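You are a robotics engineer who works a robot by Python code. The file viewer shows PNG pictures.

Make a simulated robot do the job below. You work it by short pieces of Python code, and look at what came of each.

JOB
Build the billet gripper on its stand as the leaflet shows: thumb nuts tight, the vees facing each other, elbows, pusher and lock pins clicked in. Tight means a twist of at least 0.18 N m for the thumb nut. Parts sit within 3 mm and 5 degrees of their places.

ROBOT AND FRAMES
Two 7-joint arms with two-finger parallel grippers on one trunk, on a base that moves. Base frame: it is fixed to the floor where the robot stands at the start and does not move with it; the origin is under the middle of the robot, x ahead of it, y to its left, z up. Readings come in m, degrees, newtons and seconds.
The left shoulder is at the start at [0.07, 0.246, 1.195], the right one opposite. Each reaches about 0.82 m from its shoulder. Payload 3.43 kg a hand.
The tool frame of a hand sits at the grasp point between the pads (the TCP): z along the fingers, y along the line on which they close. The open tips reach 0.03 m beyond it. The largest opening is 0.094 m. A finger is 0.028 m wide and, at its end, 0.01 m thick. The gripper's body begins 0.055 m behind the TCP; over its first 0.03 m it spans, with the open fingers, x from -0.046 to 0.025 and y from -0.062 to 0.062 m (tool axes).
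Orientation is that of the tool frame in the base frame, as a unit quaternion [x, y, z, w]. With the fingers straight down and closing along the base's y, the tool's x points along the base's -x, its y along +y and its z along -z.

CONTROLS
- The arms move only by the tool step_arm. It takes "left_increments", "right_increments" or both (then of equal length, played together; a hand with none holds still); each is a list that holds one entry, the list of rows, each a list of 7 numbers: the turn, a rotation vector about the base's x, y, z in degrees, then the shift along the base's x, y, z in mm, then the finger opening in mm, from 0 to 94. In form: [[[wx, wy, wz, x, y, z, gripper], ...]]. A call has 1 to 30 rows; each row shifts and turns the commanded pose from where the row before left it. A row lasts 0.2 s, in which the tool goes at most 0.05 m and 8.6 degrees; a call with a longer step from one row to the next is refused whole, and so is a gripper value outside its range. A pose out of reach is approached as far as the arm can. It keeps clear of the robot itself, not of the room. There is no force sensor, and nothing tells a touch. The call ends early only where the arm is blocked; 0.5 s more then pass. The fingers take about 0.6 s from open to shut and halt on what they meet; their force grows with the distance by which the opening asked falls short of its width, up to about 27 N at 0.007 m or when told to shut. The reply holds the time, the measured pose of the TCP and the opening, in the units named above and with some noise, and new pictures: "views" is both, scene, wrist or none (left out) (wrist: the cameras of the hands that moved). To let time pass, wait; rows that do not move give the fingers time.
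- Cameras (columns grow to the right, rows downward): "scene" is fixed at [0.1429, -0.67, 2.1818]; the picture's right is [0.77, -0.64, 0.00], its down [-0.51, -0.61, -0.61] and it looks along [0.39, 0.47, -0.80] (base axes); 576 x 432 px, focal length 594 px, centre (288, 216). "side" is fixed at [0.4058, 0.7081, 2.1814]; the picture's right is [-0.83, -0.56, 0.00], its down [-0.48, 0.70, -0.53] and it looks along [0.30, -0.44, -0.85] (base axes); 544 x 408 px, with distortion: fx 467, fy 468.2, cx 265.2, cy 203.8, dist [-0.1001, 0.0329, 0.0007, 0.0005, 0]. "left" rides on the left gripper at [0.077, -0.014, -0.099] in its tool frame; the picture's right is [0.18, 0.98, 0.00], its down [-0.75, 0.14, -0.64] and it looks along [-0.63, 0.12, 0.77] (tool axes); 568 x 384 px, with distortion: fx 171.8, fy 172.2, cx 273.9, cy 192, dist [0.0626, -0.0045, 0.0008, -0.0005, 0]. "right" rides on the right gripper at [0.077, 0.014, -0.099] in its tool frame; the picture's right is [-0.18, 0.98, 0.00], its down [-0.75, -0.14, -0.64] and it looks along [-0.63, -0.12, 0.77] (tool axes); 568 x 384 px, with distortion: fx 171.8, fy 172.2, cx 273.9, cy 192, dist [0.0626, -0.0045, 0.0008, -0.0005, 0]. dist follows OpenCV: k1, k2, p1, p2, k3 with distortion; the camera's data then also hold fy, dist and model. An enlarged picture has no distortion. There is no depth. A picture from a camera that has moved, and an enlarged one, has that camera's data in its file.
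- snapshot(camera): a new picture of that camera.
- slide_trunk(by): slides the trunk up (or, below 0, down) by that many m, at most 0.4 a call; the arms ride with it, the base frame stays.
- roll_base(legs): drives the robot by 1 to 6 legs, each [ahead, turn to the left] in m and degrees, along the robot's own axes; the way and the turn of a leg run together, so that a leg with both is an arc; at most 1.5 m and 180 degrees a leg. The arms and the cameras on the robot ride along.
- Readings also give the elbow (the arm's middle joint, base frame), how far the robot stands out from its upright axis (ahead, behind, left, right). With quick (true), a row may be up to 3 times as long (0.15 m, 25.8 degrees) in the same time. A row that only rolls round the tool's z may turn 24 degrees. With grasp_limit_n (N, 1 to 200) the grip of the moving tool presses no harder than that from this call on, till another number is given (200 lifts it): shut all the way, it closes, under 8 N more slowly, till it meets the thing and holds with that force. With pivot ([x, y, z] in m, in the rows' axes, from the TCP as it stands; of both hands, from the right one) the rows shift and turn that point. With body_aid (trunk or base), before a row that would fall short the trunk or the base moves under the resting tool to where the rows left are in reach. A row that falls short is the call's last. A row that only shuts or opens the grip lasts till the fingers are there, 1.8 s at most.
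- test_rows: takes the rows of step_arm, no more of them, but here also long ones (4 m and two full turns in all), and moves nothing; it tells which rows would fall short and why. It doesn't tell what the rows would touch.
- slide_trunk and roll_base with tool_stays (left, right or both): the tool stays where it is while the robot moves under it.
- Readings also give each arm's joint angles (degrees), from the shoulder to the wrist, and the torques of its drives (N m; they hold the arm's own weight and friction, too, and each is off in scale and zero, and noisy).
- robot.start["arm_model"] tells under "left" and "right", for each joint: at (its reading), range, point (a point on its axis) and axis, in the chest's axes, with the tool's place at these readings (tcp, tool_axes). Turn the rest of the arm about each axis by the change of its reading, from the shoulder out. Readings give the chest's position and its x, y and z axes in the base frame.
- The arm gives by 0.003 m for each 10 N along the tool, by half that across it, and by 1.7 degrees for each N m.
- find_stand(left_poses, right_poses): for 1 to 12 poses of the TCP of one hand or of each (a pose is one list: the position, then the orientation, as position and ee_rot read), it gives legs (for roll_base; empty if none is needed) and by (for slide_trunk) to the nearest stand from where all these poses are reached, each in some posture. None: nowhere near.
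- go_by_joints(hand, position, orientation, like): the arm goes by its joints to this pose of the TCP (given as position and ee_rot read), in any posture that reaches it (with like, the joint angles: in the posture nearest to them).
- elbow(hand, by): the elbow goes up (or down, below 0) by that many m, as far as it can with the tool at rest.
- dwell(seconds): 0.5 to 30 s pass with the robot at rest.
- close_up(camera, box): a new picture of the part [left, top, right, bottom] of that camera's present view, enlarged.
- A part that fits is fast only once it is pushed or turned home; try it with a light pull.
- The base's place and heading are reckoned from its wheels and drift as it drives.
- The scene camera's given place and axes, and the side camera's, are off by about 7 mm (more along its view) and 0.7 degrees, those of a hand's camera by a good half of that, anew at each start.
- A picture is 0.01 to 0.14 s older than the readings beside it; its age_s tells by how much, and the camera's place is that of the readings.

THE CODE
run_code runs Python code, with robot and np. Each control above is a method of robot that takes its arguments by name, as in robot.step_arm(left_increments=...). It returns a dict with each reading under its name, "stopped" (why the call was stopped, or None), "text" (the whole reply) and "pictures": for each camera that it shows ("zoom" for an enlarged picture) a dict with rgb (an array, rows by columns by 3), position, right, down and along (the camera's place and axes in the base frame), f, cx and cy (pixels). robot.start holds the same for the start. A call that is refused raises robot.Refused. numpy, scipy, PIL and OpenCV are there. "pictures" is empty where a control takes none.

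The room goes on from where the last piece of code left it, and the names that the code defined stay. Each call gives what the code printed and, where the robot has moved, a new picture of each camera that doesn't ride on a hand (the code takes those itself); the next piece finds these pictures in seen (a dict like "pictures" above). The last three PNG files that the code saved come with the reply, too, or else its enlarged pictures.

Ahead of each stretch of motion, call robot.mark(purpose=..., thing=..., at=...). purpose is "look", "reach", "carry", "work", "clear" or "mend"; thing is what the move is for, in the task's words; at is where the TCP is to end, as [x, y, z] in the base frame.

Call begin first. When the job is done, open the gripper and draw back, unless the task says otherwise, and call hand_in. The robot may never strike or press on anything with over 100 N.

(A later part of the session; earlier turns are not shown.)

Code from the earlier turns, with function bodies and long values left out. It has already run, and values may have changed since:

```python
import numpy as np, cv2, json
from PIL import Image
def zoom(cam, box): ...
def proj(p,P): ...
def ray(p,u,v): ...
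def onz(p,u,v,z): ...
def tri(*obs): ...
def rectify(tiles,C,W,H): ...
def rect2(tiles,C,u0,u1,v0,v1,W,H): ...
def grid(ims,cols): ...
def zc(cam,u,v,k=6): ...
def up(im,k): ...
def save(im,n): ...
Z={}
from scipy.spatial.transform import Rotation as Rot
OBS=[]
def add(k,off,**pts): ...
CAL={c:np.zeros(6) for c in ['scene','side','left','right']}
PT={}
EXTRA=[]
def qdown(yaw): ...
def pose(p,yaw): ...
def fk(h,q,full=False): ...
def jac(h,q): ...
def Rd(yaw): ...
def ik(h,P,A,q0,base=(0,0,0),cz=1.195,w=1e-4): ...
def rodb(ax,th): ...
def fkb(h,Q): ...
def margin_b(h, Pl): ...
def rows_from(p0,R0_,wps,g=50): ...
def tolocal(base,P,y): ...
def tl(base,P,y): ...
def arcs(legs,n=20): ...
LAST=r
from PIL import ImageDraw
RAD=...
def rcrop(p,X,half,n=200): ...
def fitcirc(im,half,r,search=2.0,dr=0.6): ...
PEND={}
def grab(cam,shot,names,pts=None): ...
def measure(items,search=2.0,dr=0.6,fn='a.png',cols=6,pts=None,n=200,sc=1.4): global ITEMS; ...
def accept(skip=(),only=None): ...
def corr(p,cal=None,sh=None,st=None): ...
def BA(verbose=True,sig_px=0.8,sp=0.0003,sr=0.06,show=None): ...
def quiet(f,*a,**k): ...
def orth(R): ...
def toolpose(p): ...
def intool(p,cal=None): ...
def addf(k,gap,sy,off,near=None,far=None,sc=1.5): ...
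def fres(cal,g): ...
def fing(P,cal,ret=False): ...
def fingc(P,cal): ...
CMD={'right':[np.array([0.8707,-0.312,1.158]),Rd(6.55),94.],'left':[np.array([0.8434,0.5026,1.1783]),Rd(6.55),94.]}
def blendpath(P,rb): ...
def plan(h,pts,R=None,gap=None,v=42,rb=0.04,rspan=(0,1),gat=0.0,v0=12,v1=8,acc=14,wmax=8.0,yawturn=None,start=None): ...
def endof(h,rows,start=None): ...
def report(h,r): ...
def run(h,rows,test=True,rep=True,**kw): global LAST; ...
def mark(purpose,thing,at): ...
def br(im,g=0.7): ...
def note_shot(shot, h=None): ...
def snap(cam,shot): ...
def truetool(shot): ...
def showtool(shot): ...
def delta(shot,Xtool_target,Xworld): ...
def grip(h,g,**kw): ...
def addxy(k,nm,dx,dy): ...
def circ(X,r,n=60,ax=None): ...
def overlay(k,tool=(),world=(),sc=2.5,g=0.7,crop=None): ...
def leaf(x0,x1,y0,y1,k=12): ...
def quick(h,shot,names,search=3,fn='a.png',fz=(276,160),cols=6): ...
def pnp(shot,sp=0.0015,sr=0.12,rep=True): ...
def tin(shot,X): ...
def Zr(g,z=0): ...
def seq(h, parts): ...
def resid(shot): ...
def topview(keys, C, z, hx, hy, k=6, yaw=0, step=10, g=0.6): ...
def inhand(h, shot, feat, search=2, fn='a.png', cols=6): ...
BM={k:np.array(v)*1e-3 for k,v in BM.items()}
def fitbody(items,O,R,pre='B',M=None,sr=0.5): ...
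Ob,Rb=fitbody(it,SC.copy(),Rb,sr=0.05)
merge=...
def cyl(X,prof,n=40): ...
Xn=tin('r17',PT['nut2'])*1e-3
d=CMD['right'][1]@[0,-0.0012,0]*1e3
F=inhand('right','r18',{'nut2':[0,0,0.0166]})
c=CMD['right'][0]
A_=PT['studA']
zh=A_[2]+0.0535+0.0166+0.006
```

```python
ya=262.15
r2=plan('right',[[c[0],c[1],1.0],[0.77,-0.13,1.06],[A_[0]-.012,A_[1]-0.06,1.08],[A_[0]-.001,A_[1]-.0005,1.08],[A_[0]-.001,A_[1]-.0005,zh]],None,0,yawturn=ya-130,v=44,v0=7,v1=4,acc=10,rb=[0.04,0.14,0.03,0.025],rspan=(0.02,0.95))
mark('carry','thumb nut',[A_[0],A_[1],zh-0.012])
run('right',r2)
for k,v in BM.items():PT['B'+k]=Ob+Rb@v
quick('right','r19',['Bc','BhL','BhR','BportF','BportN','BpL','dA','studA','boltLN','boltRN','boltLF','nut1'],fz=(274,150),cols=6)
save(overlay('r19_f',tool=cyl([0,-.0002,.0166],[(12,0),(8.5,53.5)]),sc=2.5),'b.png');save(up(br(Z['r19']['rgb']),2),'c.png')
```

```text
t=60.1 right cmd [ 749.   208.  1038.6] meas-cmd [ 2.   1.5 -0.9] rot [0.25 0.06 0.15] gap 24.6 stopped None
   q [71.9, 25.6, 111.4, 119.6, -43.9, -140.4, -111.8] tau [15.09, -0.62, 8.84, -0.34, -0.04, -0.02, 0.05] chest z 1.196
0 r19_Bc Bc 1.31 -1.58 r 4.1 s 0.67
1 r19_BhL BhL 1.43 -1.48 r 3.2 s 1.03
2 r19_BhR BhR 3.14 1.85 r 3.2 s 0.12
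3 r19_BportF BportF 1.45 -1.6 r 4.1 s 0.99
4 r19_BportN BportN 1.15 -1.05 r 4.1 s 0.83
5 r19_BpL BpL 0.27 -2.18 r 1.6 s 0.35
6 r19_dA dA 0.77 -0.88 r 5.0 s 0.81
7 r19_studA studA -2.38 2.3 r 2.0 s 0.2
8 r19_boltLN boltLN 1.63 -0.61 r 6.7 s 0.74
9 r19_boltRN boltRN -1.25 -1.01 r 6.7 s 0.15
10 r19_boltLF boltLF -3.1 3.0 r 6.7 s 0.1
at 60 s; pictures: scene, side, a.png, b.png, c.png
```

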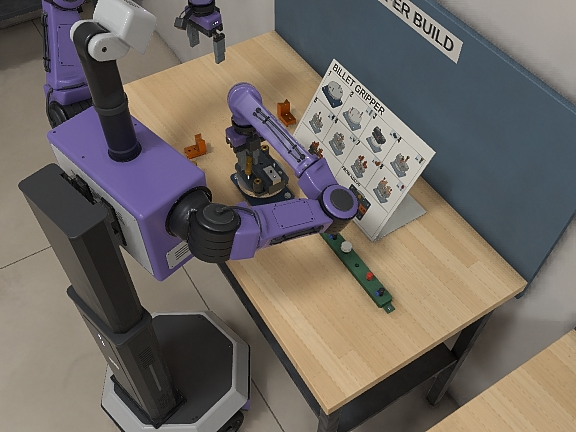

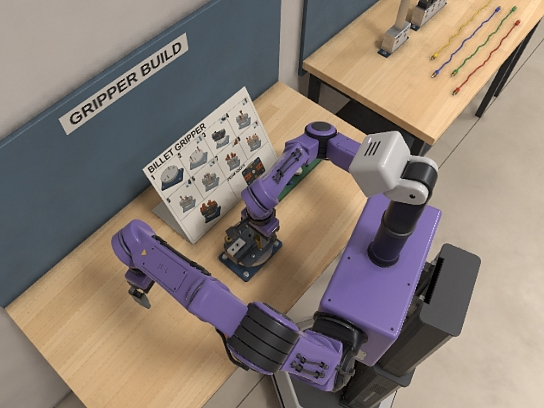

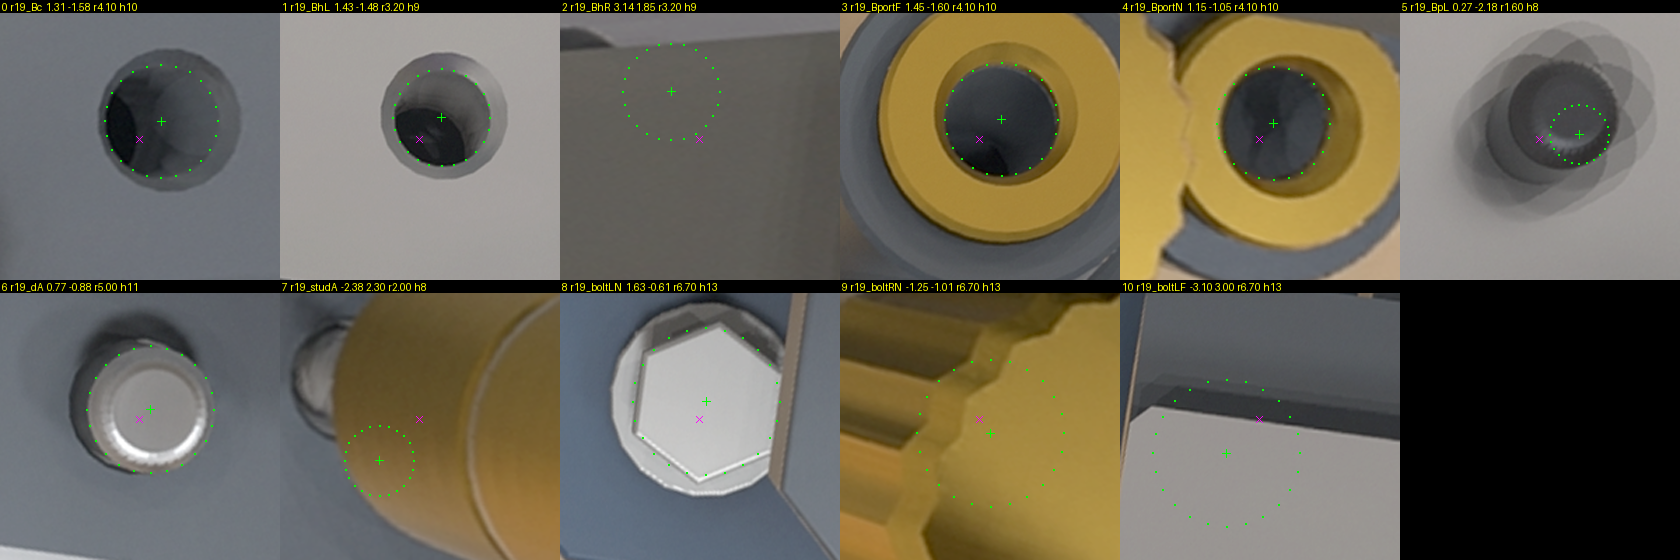

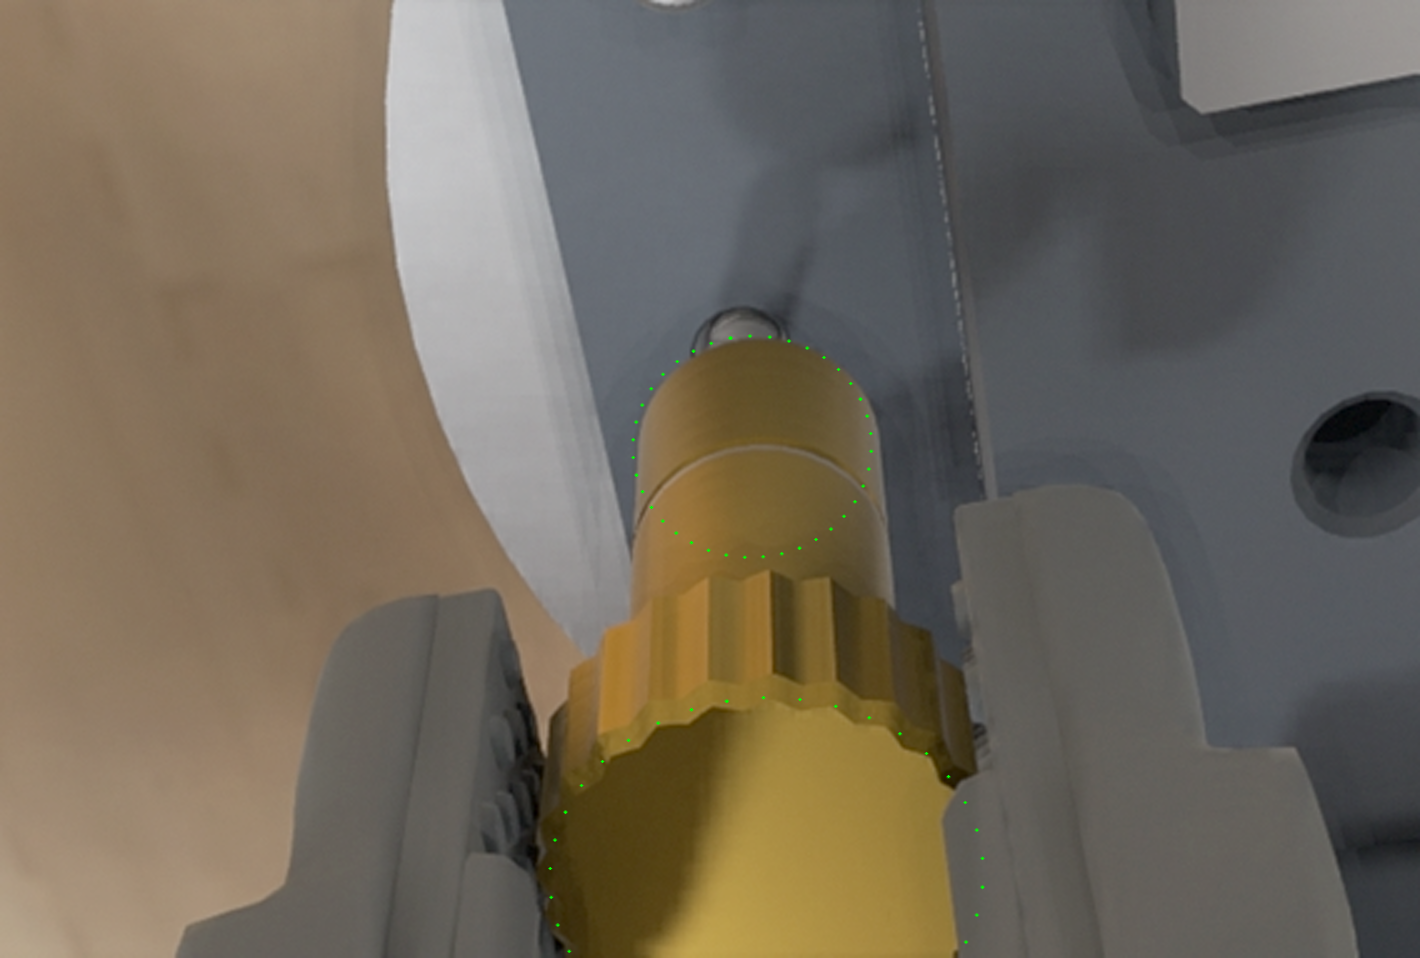

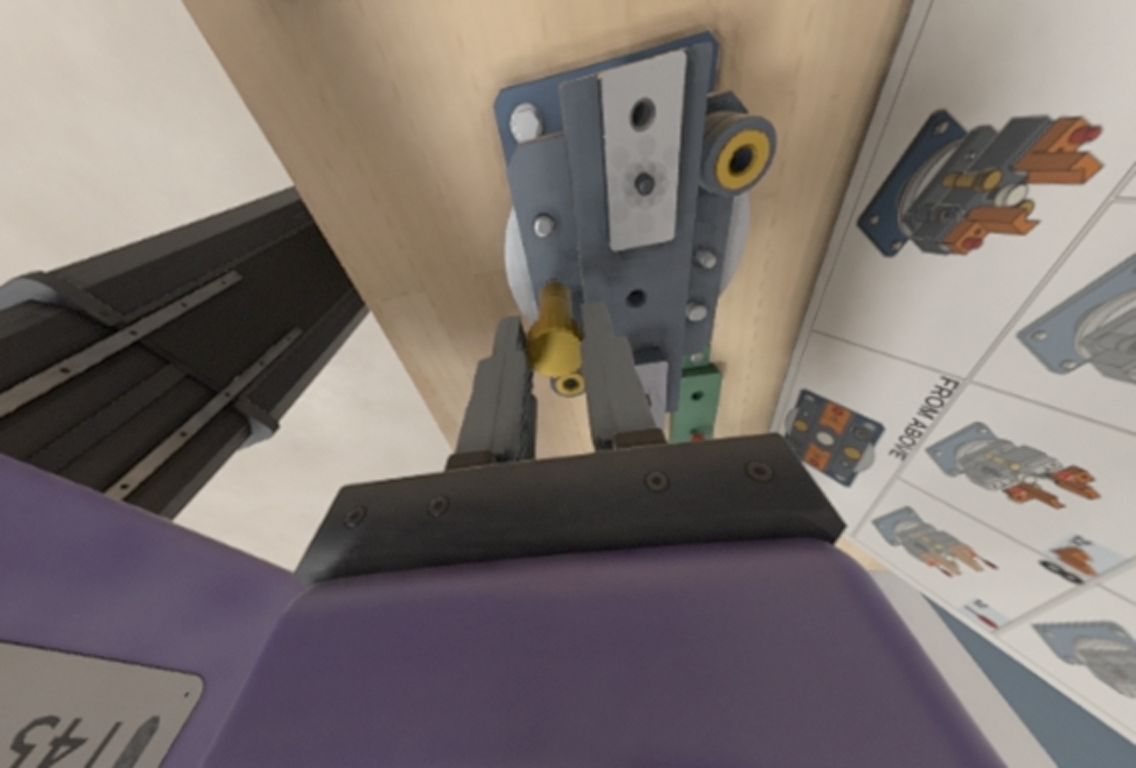

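```python
accept(only=(0,1,3,4,8))
for k,n in [('d_hov','BhL'),('d_hov','BportF'),('d_hov','BportN'),('s_hov','Bc')]:
    OBS.append((k,n,*proj(corr(Z[k]),PEND[(k,n)][1])))
it=grab('right','r19',['studB','scr1','dB']);measure(it,search=3,dr=0)
def rigid(P,cal,ret=False):
    ns=[k for k in BM if len({Z[o[0]]['shot'] for o in OBS if o[1]=='B'+k})>1] if ret or not hasattr(rigid,'ns') else rigid.ns
    rigid.ns=ns
    X=np.array([P['B'+k] for k in ns]);M=np.array([BM[k] for k in ns]);x=X-X.mean(0);m=M-M.mean(0)
    th=np.arctan2((m[:,0]*x[:,1]-m[:,1]*x[:,0]).sum(),(m[:,:2]*x[:,:2]).sum());R=Rot.from_rotvec([0,0,th]).as_matrix()
    O=X.mean(0)-R@M.mean(0)
    if ret:return O,R
    return np.concatenate([((x-m@R.T)/0.00015).ravel(),[(O[2]-P['holeA'][2])/0.0004]])
EXTRA.append(rigid)
print(LAST['right_elbow'])
```

```text
0 r19_studB studB 1.46 -1.09 r 2.0 s 0.82
1 r19_scr1 scr1 0.99 -0.51 r 4.6 s 0.86
2 r19_dB dB 0.7 -1.47 r 5.0 s 0.94
[0.7567, -0.11, 1.12]
at 60 s; pictures: a.png
```

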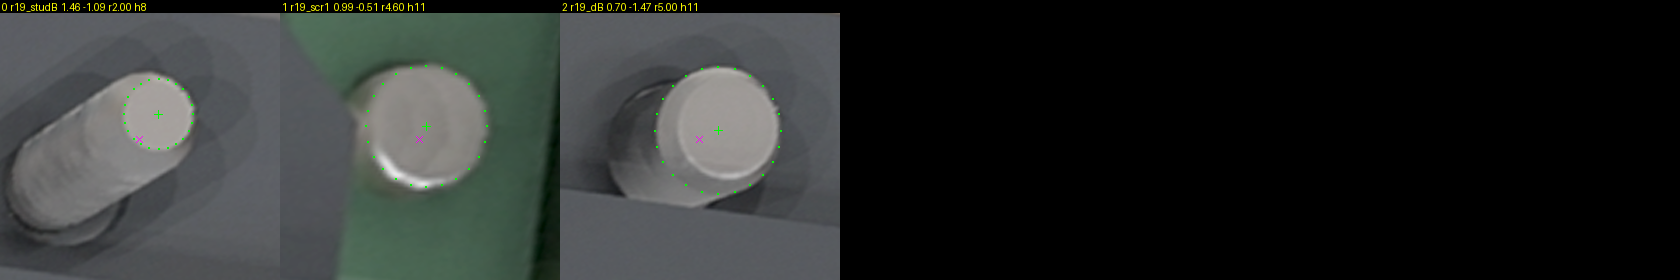

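```python
accept(only=(0,1))
def BA2(**k):
    if hasattr(rigid,'ns'):del rigid.ns
    BA(sp=0.0012,sr=0.12,**k)
    global Ob,Rb
    Ob,Rb=rigid(PT,CAL,True);print('body',Ob*1e3,Rot.from_matrix(Rb).as_rotvec(degrees=True))
    for n,v in BM.items():
        if n not in rigid.ns:PT['B'+n]=Ob+Rb@v
BA2(verbose=False);showtool('r19');resid('r19');print(tin('r19',PT['studA']),PT['studA'],PT['studB'])
save(overlay('r19_f',tool=cyl([0,0.1e-3,.0166],[(12,0),(8.5,53.5),(8.5,38)]),world=[circ(PT['studA']-[0,0,.0115],.0041),circ(PT['studA'],.002)],sc=3.5,crop=(650,350,1450,1150)),'b.png')
```

```text
rms 0.34 171
scene [-2.73  7.61 -1.64] [ 0.08  0.48 -0.46] sd [2.83 2.99 2.02]
side [-0.96  0.14  5.27] [-0.26  0.44  0.26] sd [2.47 2.89 2.14]
left [-0.55 -0.91 -7.46] [ 0.12 -0.18  0.07] sd [0.49 0.61 0.69]
right [-3.03 -2.6  -5.04] [-0.27  0.01  0.23] sd [0.22 0.37 0.67]
body [790.242  202.5674 939.1017] [ 0.      0.     -8.0233]
r19 true [ 750.75  208.58 1038.46] true-cmd [ 1.71  0.56 -0.14] true-read [-0.25 -0.92  0.76] rot-cmd [0.13 0.14 0.12]
   Bc [ 0.04 -0.11]
   BhL [-0.03 -0.03]
   BportF [ 0.02 -0.05]
   BportN [0.   0.08]
   boltLN [0.05 0.09]
   studB [ 0.06 -0.01]
   scr1 [-0.12  0.11]
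[-0.3758 -0.3787 75.9809] [0.7501 0.2084 0.9625] [0.8312 0.1974 0.9625]
at 60 s; pictures: b.png
```

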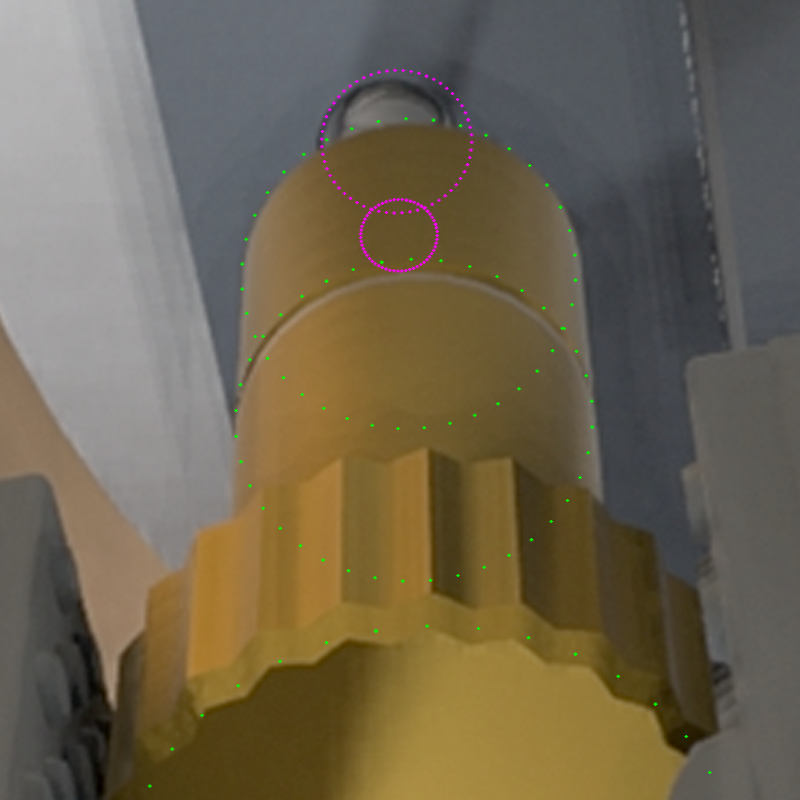

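```python
d=delta('r19',[0,0.0003,0.070],PT['studA']-[0,0,0.005]);print(d)
c=CMD['right'][0]
mark('carry','thumb nut',c+d)
run('right',plan('right',[c+[d[0],d[1],-0.003],c+d],v=3.5,v0=3,v1=2,acc=1,rb=0.001))
def look(h,shot,names,smin=0.6,search=3,fz=(274,150),fn='a.png'):
    quiet(quick,h,shot,names,search=search,fz=fz,fn=fn)
    ok=[];dd=[]
    for i,(k,n) in enumerate(ITEMS):
        X,Y=PEND[(k,n)];half=RAD[n]+search+3
        s_=SCORE[(k,n)]
        if s_>smin:ok.append(i)
    print('used',[ITEMS[i][1] for i in ok]);accept(only=ok);pnp(shot)
SCORE={}
_fit=fitcirc
def measure(items,search=2.0,dr=0.6,fn='a.png',cols=6,pts=None,n=200,sc=1.4):
    ims=[]
    for k,nm in items:
        X=(pts or {}).get(nm,PT.get(nm));r=RAD[nm];half=r+search+3
        im=rcrop(Z[k],X,half,n);dx,dy,rr,s_=fitcirc(im,half,r,search,dr)
        Y=X+np.array([dx,dy,0])*1e-3;PEND[(k,nm)]=(X.copy(),Y);SCORE[(k,nm)]=s_
        I=Image.fromarray(up(br(im),sc));d=ImageDraw.Draw(I);m=(I.size[0]-1)/2;s=(n-1)/(2*half)*sc
        cx,cy=m-dy*s,m-dx*s
        for t in np.linspace(0,2*np.pi,24,endpoint=False):
            x,y=cx+rr*s*np.cos(t),cy+rr*s*np.sin(t);d.rectangle([x-.5,y-.5,x+.5,y+.5],fill=(0,255,0))
        d.line([cx-4,cy,cx+4,cy],fill=(0,255,0));d.line([cx,cy-4,cx,cy+4],fill=(0,255,0))
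        d.line([m-3,m-3,m+3,m+3],fill=(255,0,255));d.line([m-3,m+3,m+3,m-3],fill=(255,0,255))
        d.rectangle([0,0,I.size[0],12],fill=(0,0,0));d.text((2,1),f'{len(ims)} {k} {nm if nm not in k else ""} {dx:.2f} {dy:.2f} r{rr:.2f} h{half:.0f} s{s_:.2f}',fill=(255,255,0))
        ims.append(np.array(I))
        print(len(ims)-1,k,nm,round(dx,2),round(dy,2),'r',round(rr,2),'s',round(s_,2))
    if ims and fn:save(grid(ims,min(cols,len(ims))),fn)
    global ITEMS;ITEMS=list(items)
look('right','r20',['Bc','BhL','BportF','boltLN','studB','scr1'])
print(tin('r20',PT['studA']))
save(overlay('r20_f',tool=cyl([0,0.1e-3,.0166],[(12,0),(8.5,53.5)]),sc=2),'b.png')
```

```text
[-0.0007 -0.0003 -0.011 ]
t=61.2 right cmd [ 748.3  207.8 1027.6] meas-cmd [ 2.6  0.2 -1.2] rot [ 0.25  0.06 -0.02] gap 24.6 stopped None
   q [69.8, 25.7, 111.1, 120.0, -46.5, -139.9, -112.5] tau [15.17, -1.08, 8.96, 0.1, -0.04, 0.0, 0.04] chest z 1.196
used ['Bc', 'BhL', 'BportF', 'boltLN', 'studB', 'scr1']
res [ 0.  -0.3  0.3 -0.1 -0.1 -0.2 -0.3  0.7 -0.1  0.   0.1  0.1] sd [0.28 0.23 0.34]
r20 true [ 749.66  208.54 1026.6 ] true-cmd [ 1.36  0.78 -1.02] true-read [-1.24  0.54  0.2 ] rot-cmd [0.11 0.1  0.06]
[-0.145   0.6089 64.1194]
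at 61 s; pictures: scene, side, a.png, b.png
```

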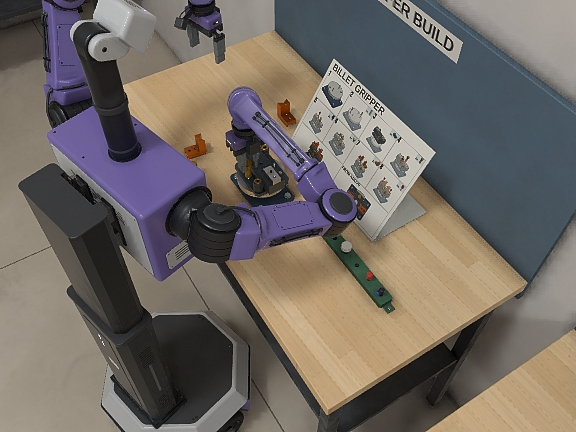

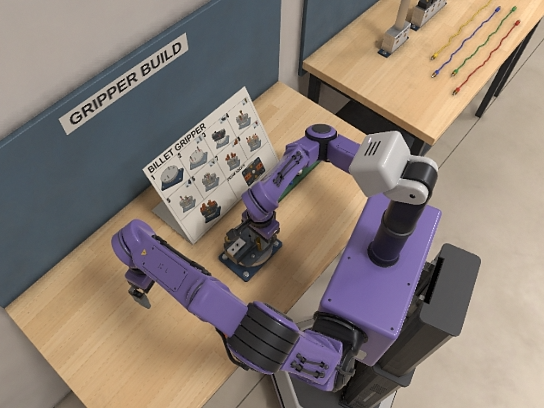

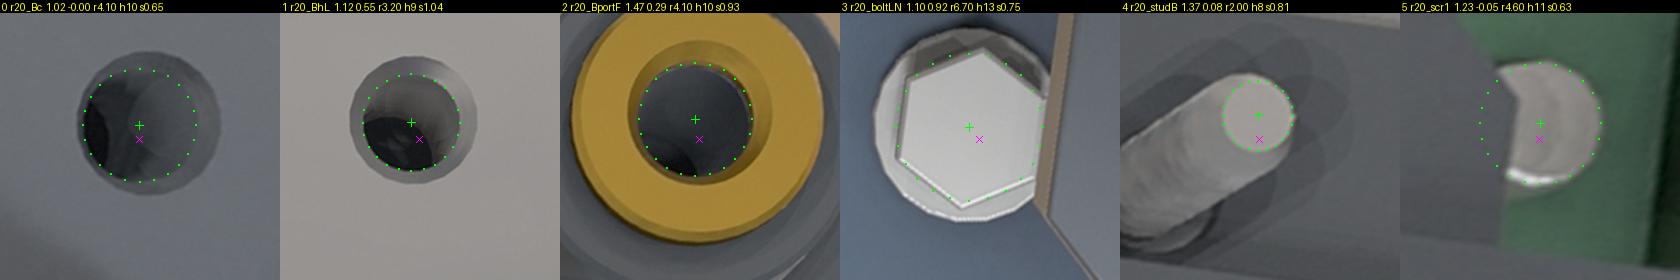

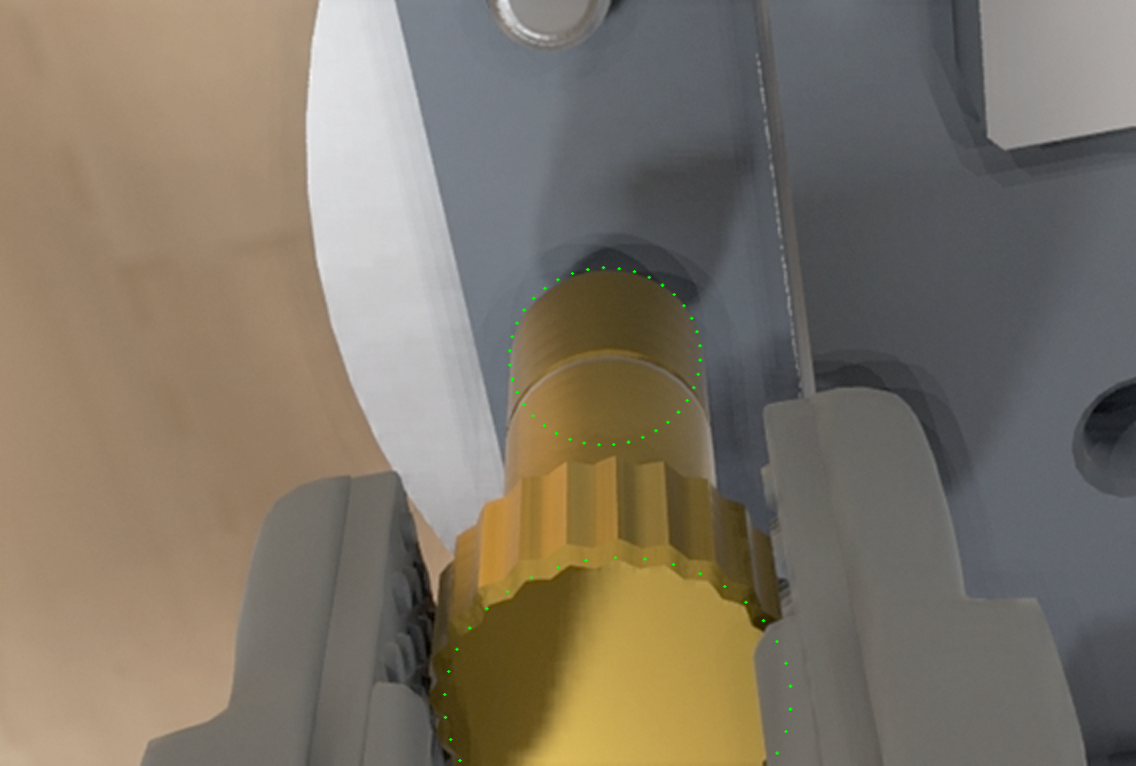

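```python
c=CMD['right'][0]
mark('carry','thumb nut',c+[0,0,-.0055])
run('right',[Zr(0,-2),Zr(0,-2),Zr(0,-1.5)])
look('right','r21',['Bc','BhL','BportF','boltLN','studB'])
print(tin('r21',PT['studA']))
save(overlay('r21_f',tool=cyl([0,0.1e-3,.0166],[(12,0),(8.5,53.5)]),sc=2),'b.png')
```

```text
t=62.1 right cmd [ 748.3  207.8 1022.1] meas-cmd [2.2 0.2 1.6] rot [ 0.09  0.08 -0.02] gap 24.6 stopped None
   q [69.3, 25.7, 111.0, 119.9, -47.1, -139.8, -112.8] tau [13.45, -0.5, 7.55, -0.09, 0.05, 0.21, 0.02] chest z 1.197
used ['Bc', 'BhL', 'BportF', 'boltLN', 'studB']
res [ 0.  -0.3  0.3 -0.3 -0.  -0.2 -0.4  0.7 -0.1  0.2] sd [0.32 0.29 0.34]
r21 true [ 749.97  208.28 1023.6 ] true-cmd [1.67 0.53 1.47] true-read [-0.53  0.28 -0.1 ] rot-cmd [0.06 0.13 0.03]
[ 0.1188  0.2876 61.1191]
at 62 s; pictures: scene, side, a.png, b.png
```

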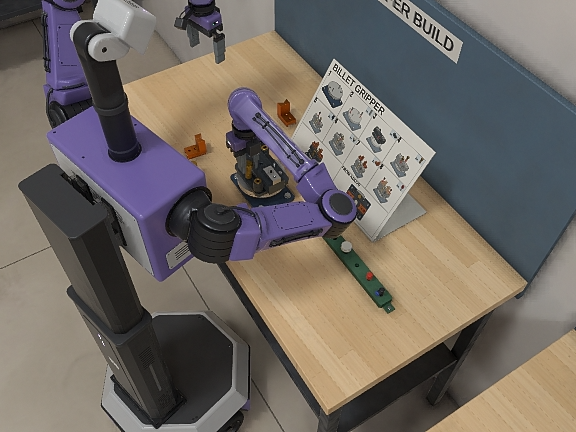

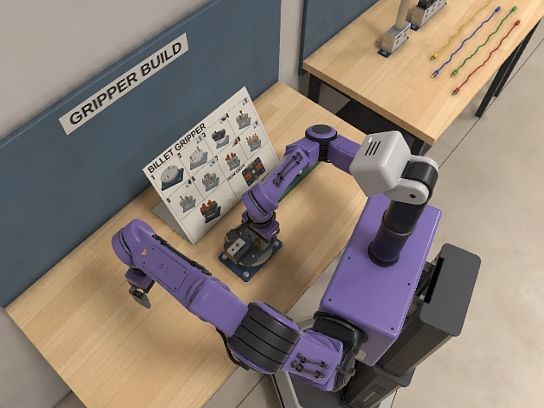

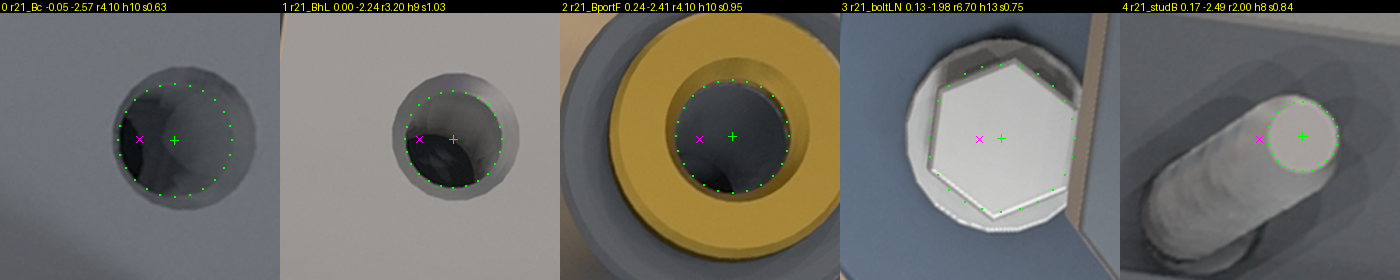

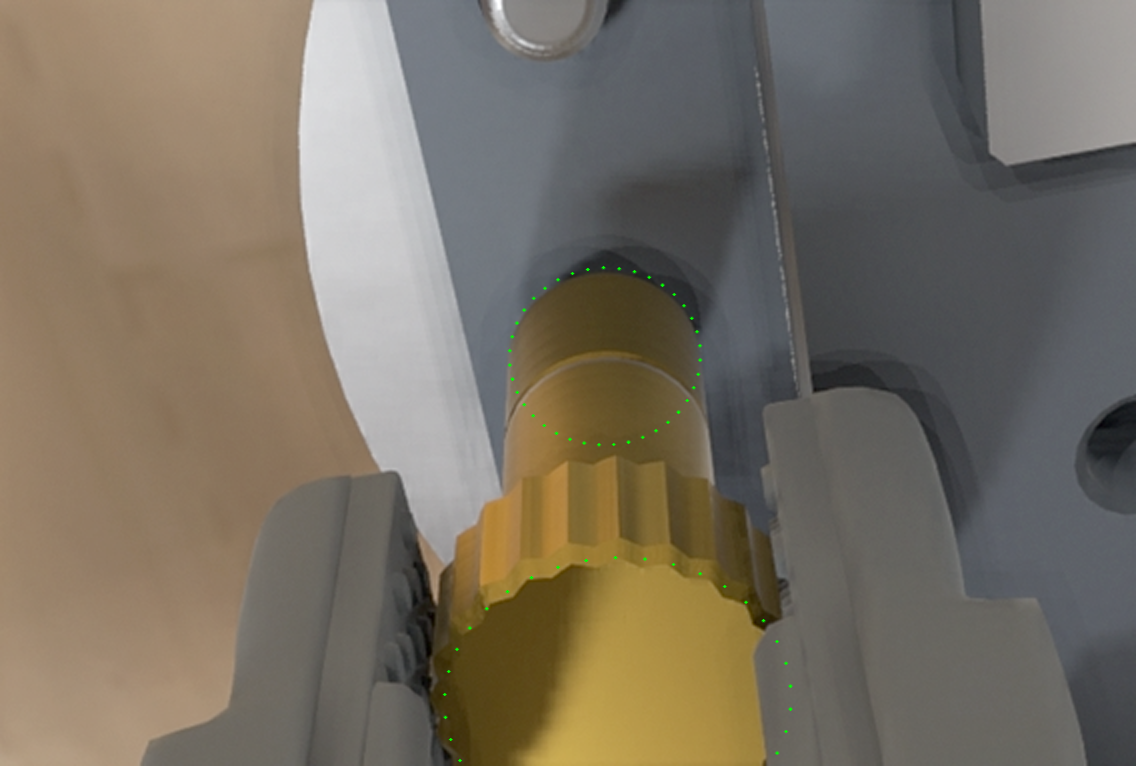

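```python
def roll(total,g,w=22.,w0=10.,w1=8.):
    a=abs(total)
    for n in range(1,40):
        st=np.minimum(np.minimum(w0+8*np.arange(n),w1+8*np.arange(n)[::-1]),w)
        if st.sum()>=a:break
    st=st*a/st.sum()*np.sign(total)
    return [[0,0,float(s),0,0,0,float(g)] for s in st]
mark('work','thumb nut',CMD['right'][0])
rows=roll(-272,0);print(len(rows))
run('right',rows)
look('right','r22',['Bc','BhL','BhR','BportF','BportN','boltLN','boltRN','studB','dA','dB','scr1'])
print(tin('r22',PT['studA']))
save(overlay('r22_f',tool=cyl([0,0.1e-3,.0166],[(12,0),(8.5,53.5)]),sc=2),'b.png')
```

```text
14
t=65.5 right cmd [ 748.3  207.8 1022.1] meas-cmd [3.6 0.2 0.5] rot [ 0.09 -0.24 -0.02] gap 24.6 stopped None
   q [118.5, 25.2, 68.1, 119.9, -47.4, -83.3, 126.8] tau [13.18, 1.19, 5.95, -2.93, 0.31, -0.05, 0.14] chest z 1.1951
used ['Bc', 'BhL', 'BhR', 'BportF', 'BportN', 'boltLN', 'boltRN', 'dA']
res [-0.  -0.7  0.2 -0.5 -0.  -1.   0.1 -0.4 -0.6  0.5  0.1 -0.1 -1.   0.3  1.2  3.7] sd [0.32 0.35 0.24]
r22 true [ 750.29  208.47 1022.65] true-cmd [1.99 0.72 0.52] true-read [-1.61  0.47  0.05] rot-cmd [ 0.11 -0.21  0.07]
[ 0.3459 -0.2185 60.1608]
at 66 s; pictures: scene, side, a.png, b.png
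```

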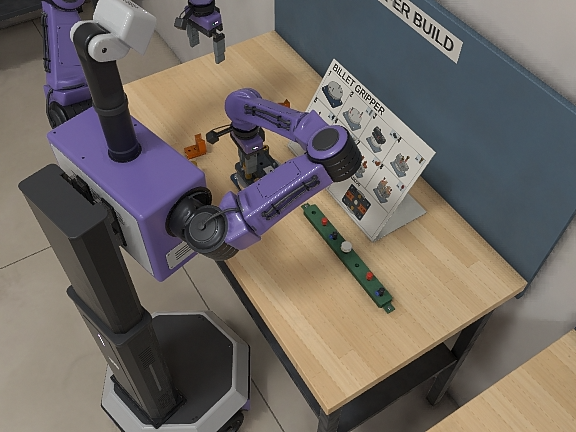

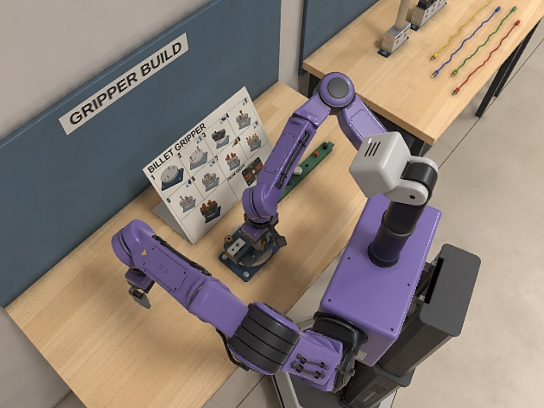

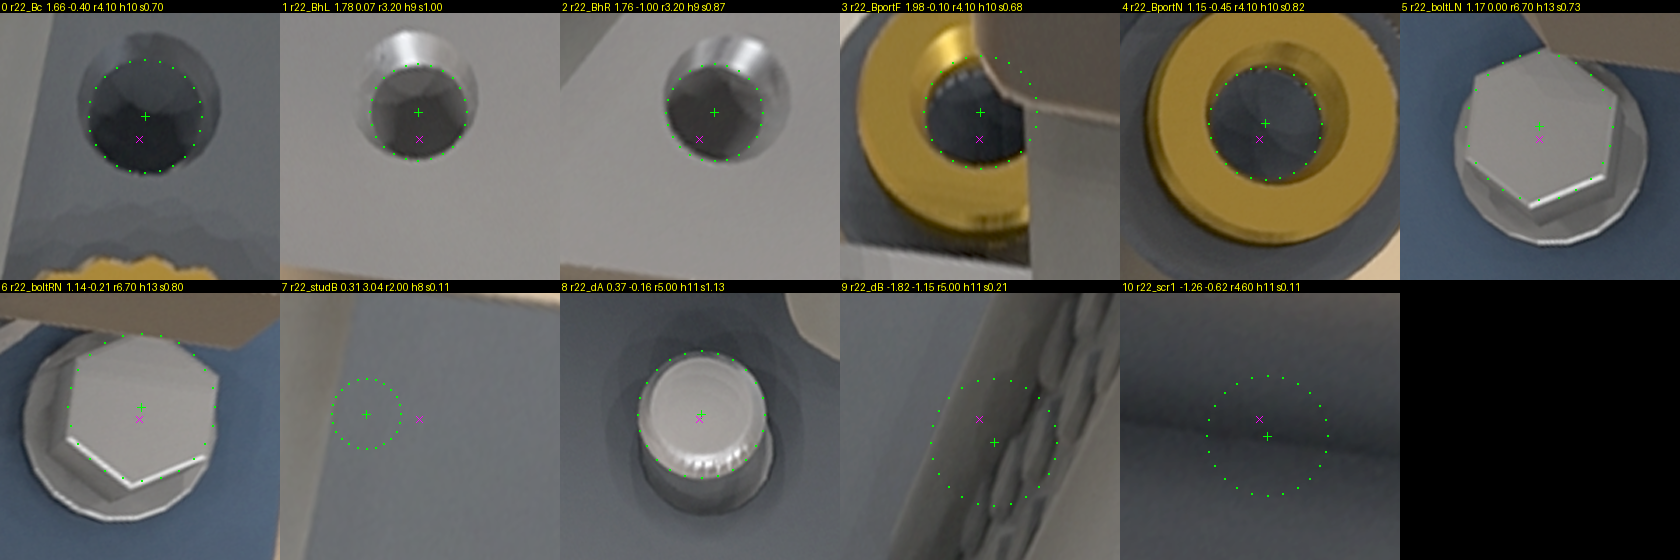

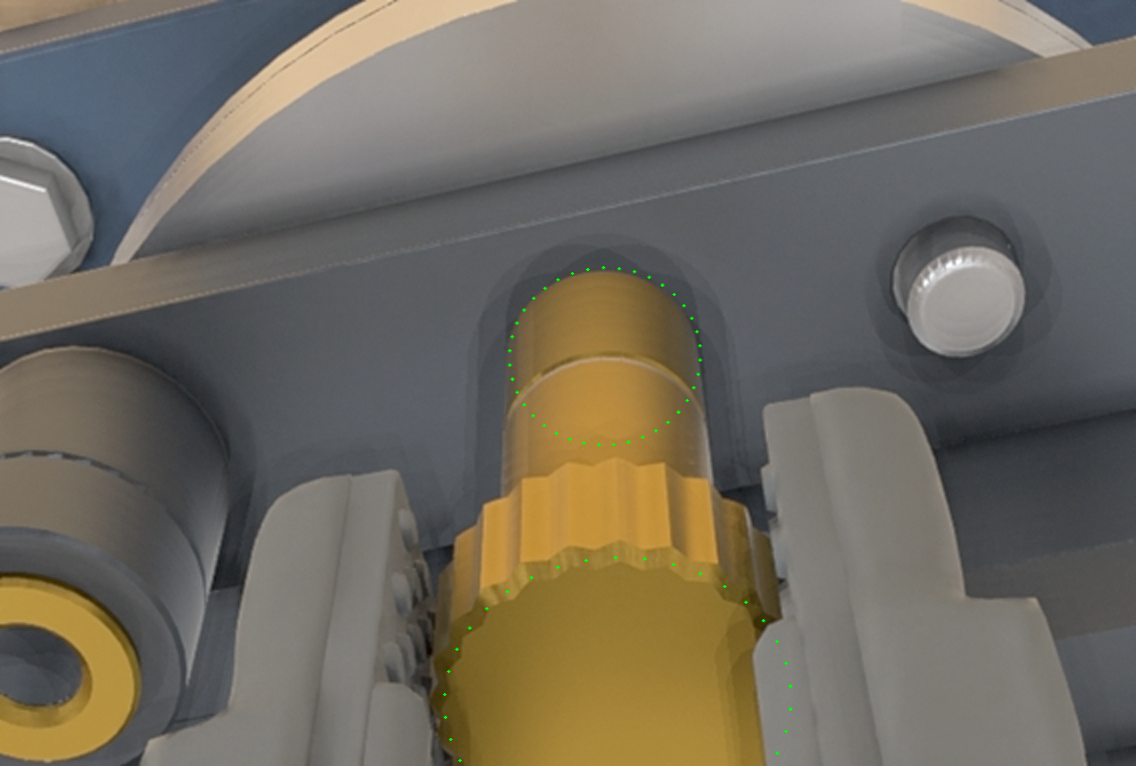

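```python
OBS[:]=[o for o in OBS if not(o[1]=='dA' and Z[o[0]]['shot']=='r22')]
for back,fw in((315,350),(310,340),(300,330),(290,320)):
    T=[[0,0,back/5,0,0,0,36.]]*5+[[0,0,-fw/5,0,0,0,0.]]*5
    t=robot.test_rows(right_increments=[T])['text'];print(back,fw,t)
    if 'every row' in t:break
def kn(h,shot):
    snap(h,shot);z=zc(h,276,172);z['cam']=h;z['shot']=shot;Z[shot+'_k']=z
    return up(br(z['rgb'][40:383,110:450]),1.6)
mark('work','thumb nut',CMD['right'][0])
run('right',[Zr(36)]+roll(back,36,w=23.5,w0=14,w1=12),test=False)
grip('right',0)
k0=kn('right','r23')
run('right',roll(-fw,0),test=False)
k1=kn('right','r24')
look('right','r25',['Bc','BhL','BhR','BportF','BportN','boltLN','boltRN','studB'])
print(tin('r25',PT['studA']),inhand('right','r25',{'nut2':[0,0,.0155]},fn=None))
save(grid([k0,k1],2),'b.png')
```

```text
315 350 every row is in reach
t=69.6 right cmd [ 748.3  207.8 1022.1] meas-cmd [ 2.8  0.4 -1. ] rot [-0.05  0.15  0.18] gap 35.6 stopped None
   q [66.8, 24.8, 113.0, 120.0, -45.5, -144.2, -153.0] tau [14.7, -1.24, 8.18, 0.62, 0.03, -0.1, 0.04] chest z 1.1953
t=70.1 right cmd [ 748.3  207.8 1022.1] meas-cmd [ 3.1  0.1 -0.1] rot [-0.05  0.15  0.18] gap 24.3 stopped None
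   q [66.8, 24.8, 113.0, 119.9, -45.6, -144.2, -153.1] tau [14.61, -1.38, 7.66, 0.53, 0.45, 0.13, 0.06] chest z 1.1957
t=74.3 right cmd [ 748.3  207.8 1022.1] meas-cmd [ 2.4 -0.1 -2.1] rot [ 0.06 -0.15 -0.07] gap 24.2 stopped None
   q [131.5, 18.9, 56.9, 120.1, -41.2, -69.3, 151.7] tau [14.98, 1.95, 7.59, -4.27, 0.52, 0.11, 0.14] chest z 1.1954
used ['BhL', 'BportF', 'boltLN']
res [-0.   0.3 -0.   0.   0.  -0.4] sd [0.5  0.36 0.42]
r25 true [ 750.29  208.47 1020.26] true-cmd [ 1.99  0.71 -1.86] true-read [-0.41  0.77  0.26] rot-cmd [ 0.1  -0.08 -0.14]
[ 0.0754 -0.2701 57.7799] {'nut2': array([-0.0004, -0.    ,  0.0155])}
at 74 s; pictures: scene, side, a.png, b.png
```

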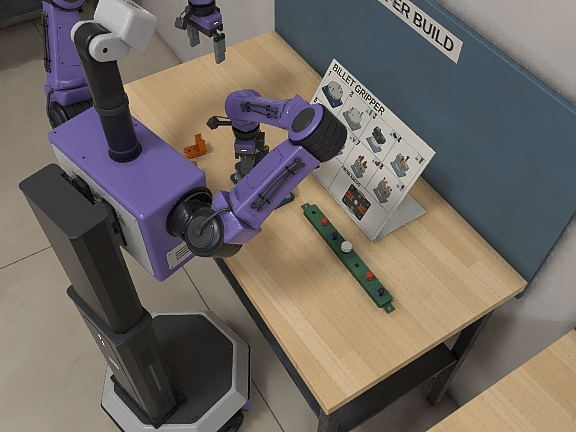

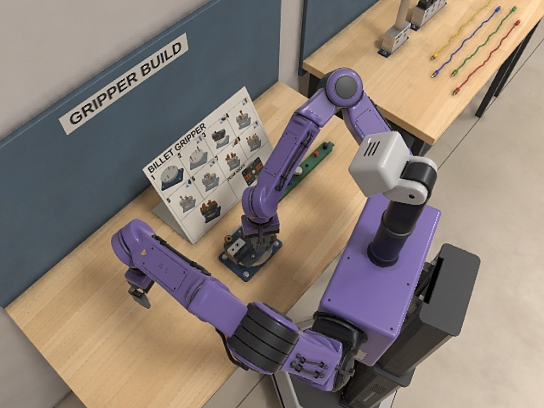

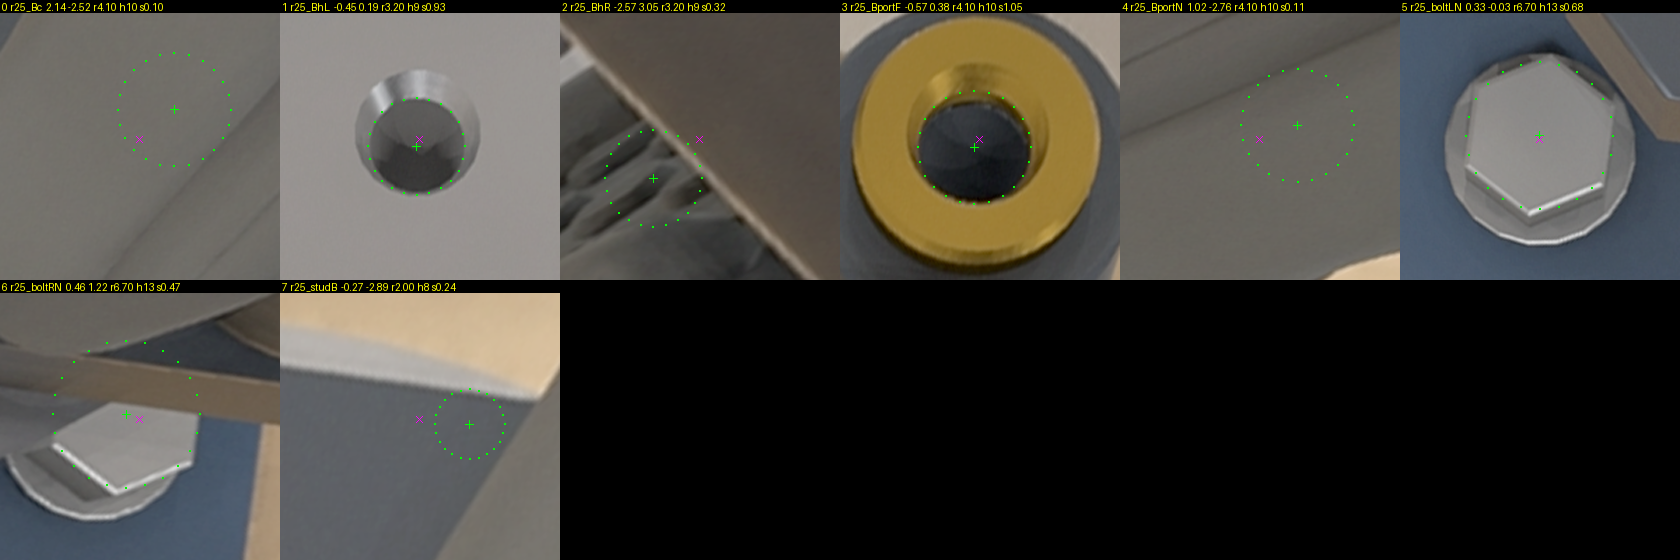

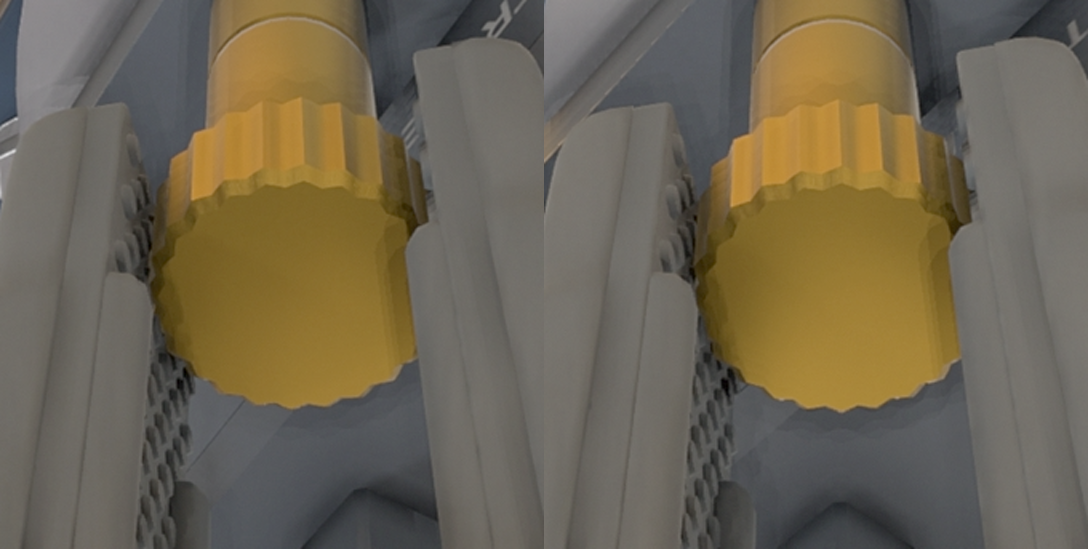

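```python
def yawerr(h,shot):
    P,A=toolpose(Z[shot]);return Rot.from_matrix(A@CMD[h][1].T).as_rotvec(degrees=True)[2]
mark('work','thumb nut',CMD['right'][0])
run('right',[Zr(36)]+roll(350,36,w=23.5,w0=14,w1=12),test=False,rep=False)
grip('right',0)
K=[kn('right','r26')];done=0
for a_ in (200,50,50,50):
    r=run('right',roll(-a_,0),test=False,rep=False);done+=a_
    K.append(kn('right',f'r27_{done}'))
    tq=r['right_joint torques'][6];print(done,r['right_joint torques'],r['right_joint angles'][6],round(yawerr('right',f'r27_{done}'),2),r['right_finger_gap'])
    if tq>0.28:break
save(grid(K,3),'b.png')
```

```text
t=79.2 right cmd [ 748.3  207.8 1022.1] meas-cmd [ 3.1  0.  -1.3] rot [0.05 0.1  0.34] gap 24.0 stopped None
   q [66.9, 24.8, 112.9, 120.0, -45.9, -143.9, -153.5] tau [14.34, -1.56, 7.74, 0.77, 0.57, 0.21, 0.06] chest z 1.1956
200 [15.85, 1.09, 8.64, -2.13, 0.46, -0.22, 0.16] 21.9 -0.16 0.024
250 [15.64, 1.4, 7.82, -2.37, 0.66, -0.23, 0.13] 66.0 -0.03 0.024
300 [14.84, 1.06, 7.55, -2.7, 0.81, 0.01, 0.14] 110.1 -0.12 0.024
350 [14.65, 2.07, 7.43, -4.25, 0.47, 0.07, 0.14] 151.6 0.2 0.024
at 86 s; pictures: scene, side, b.png
```

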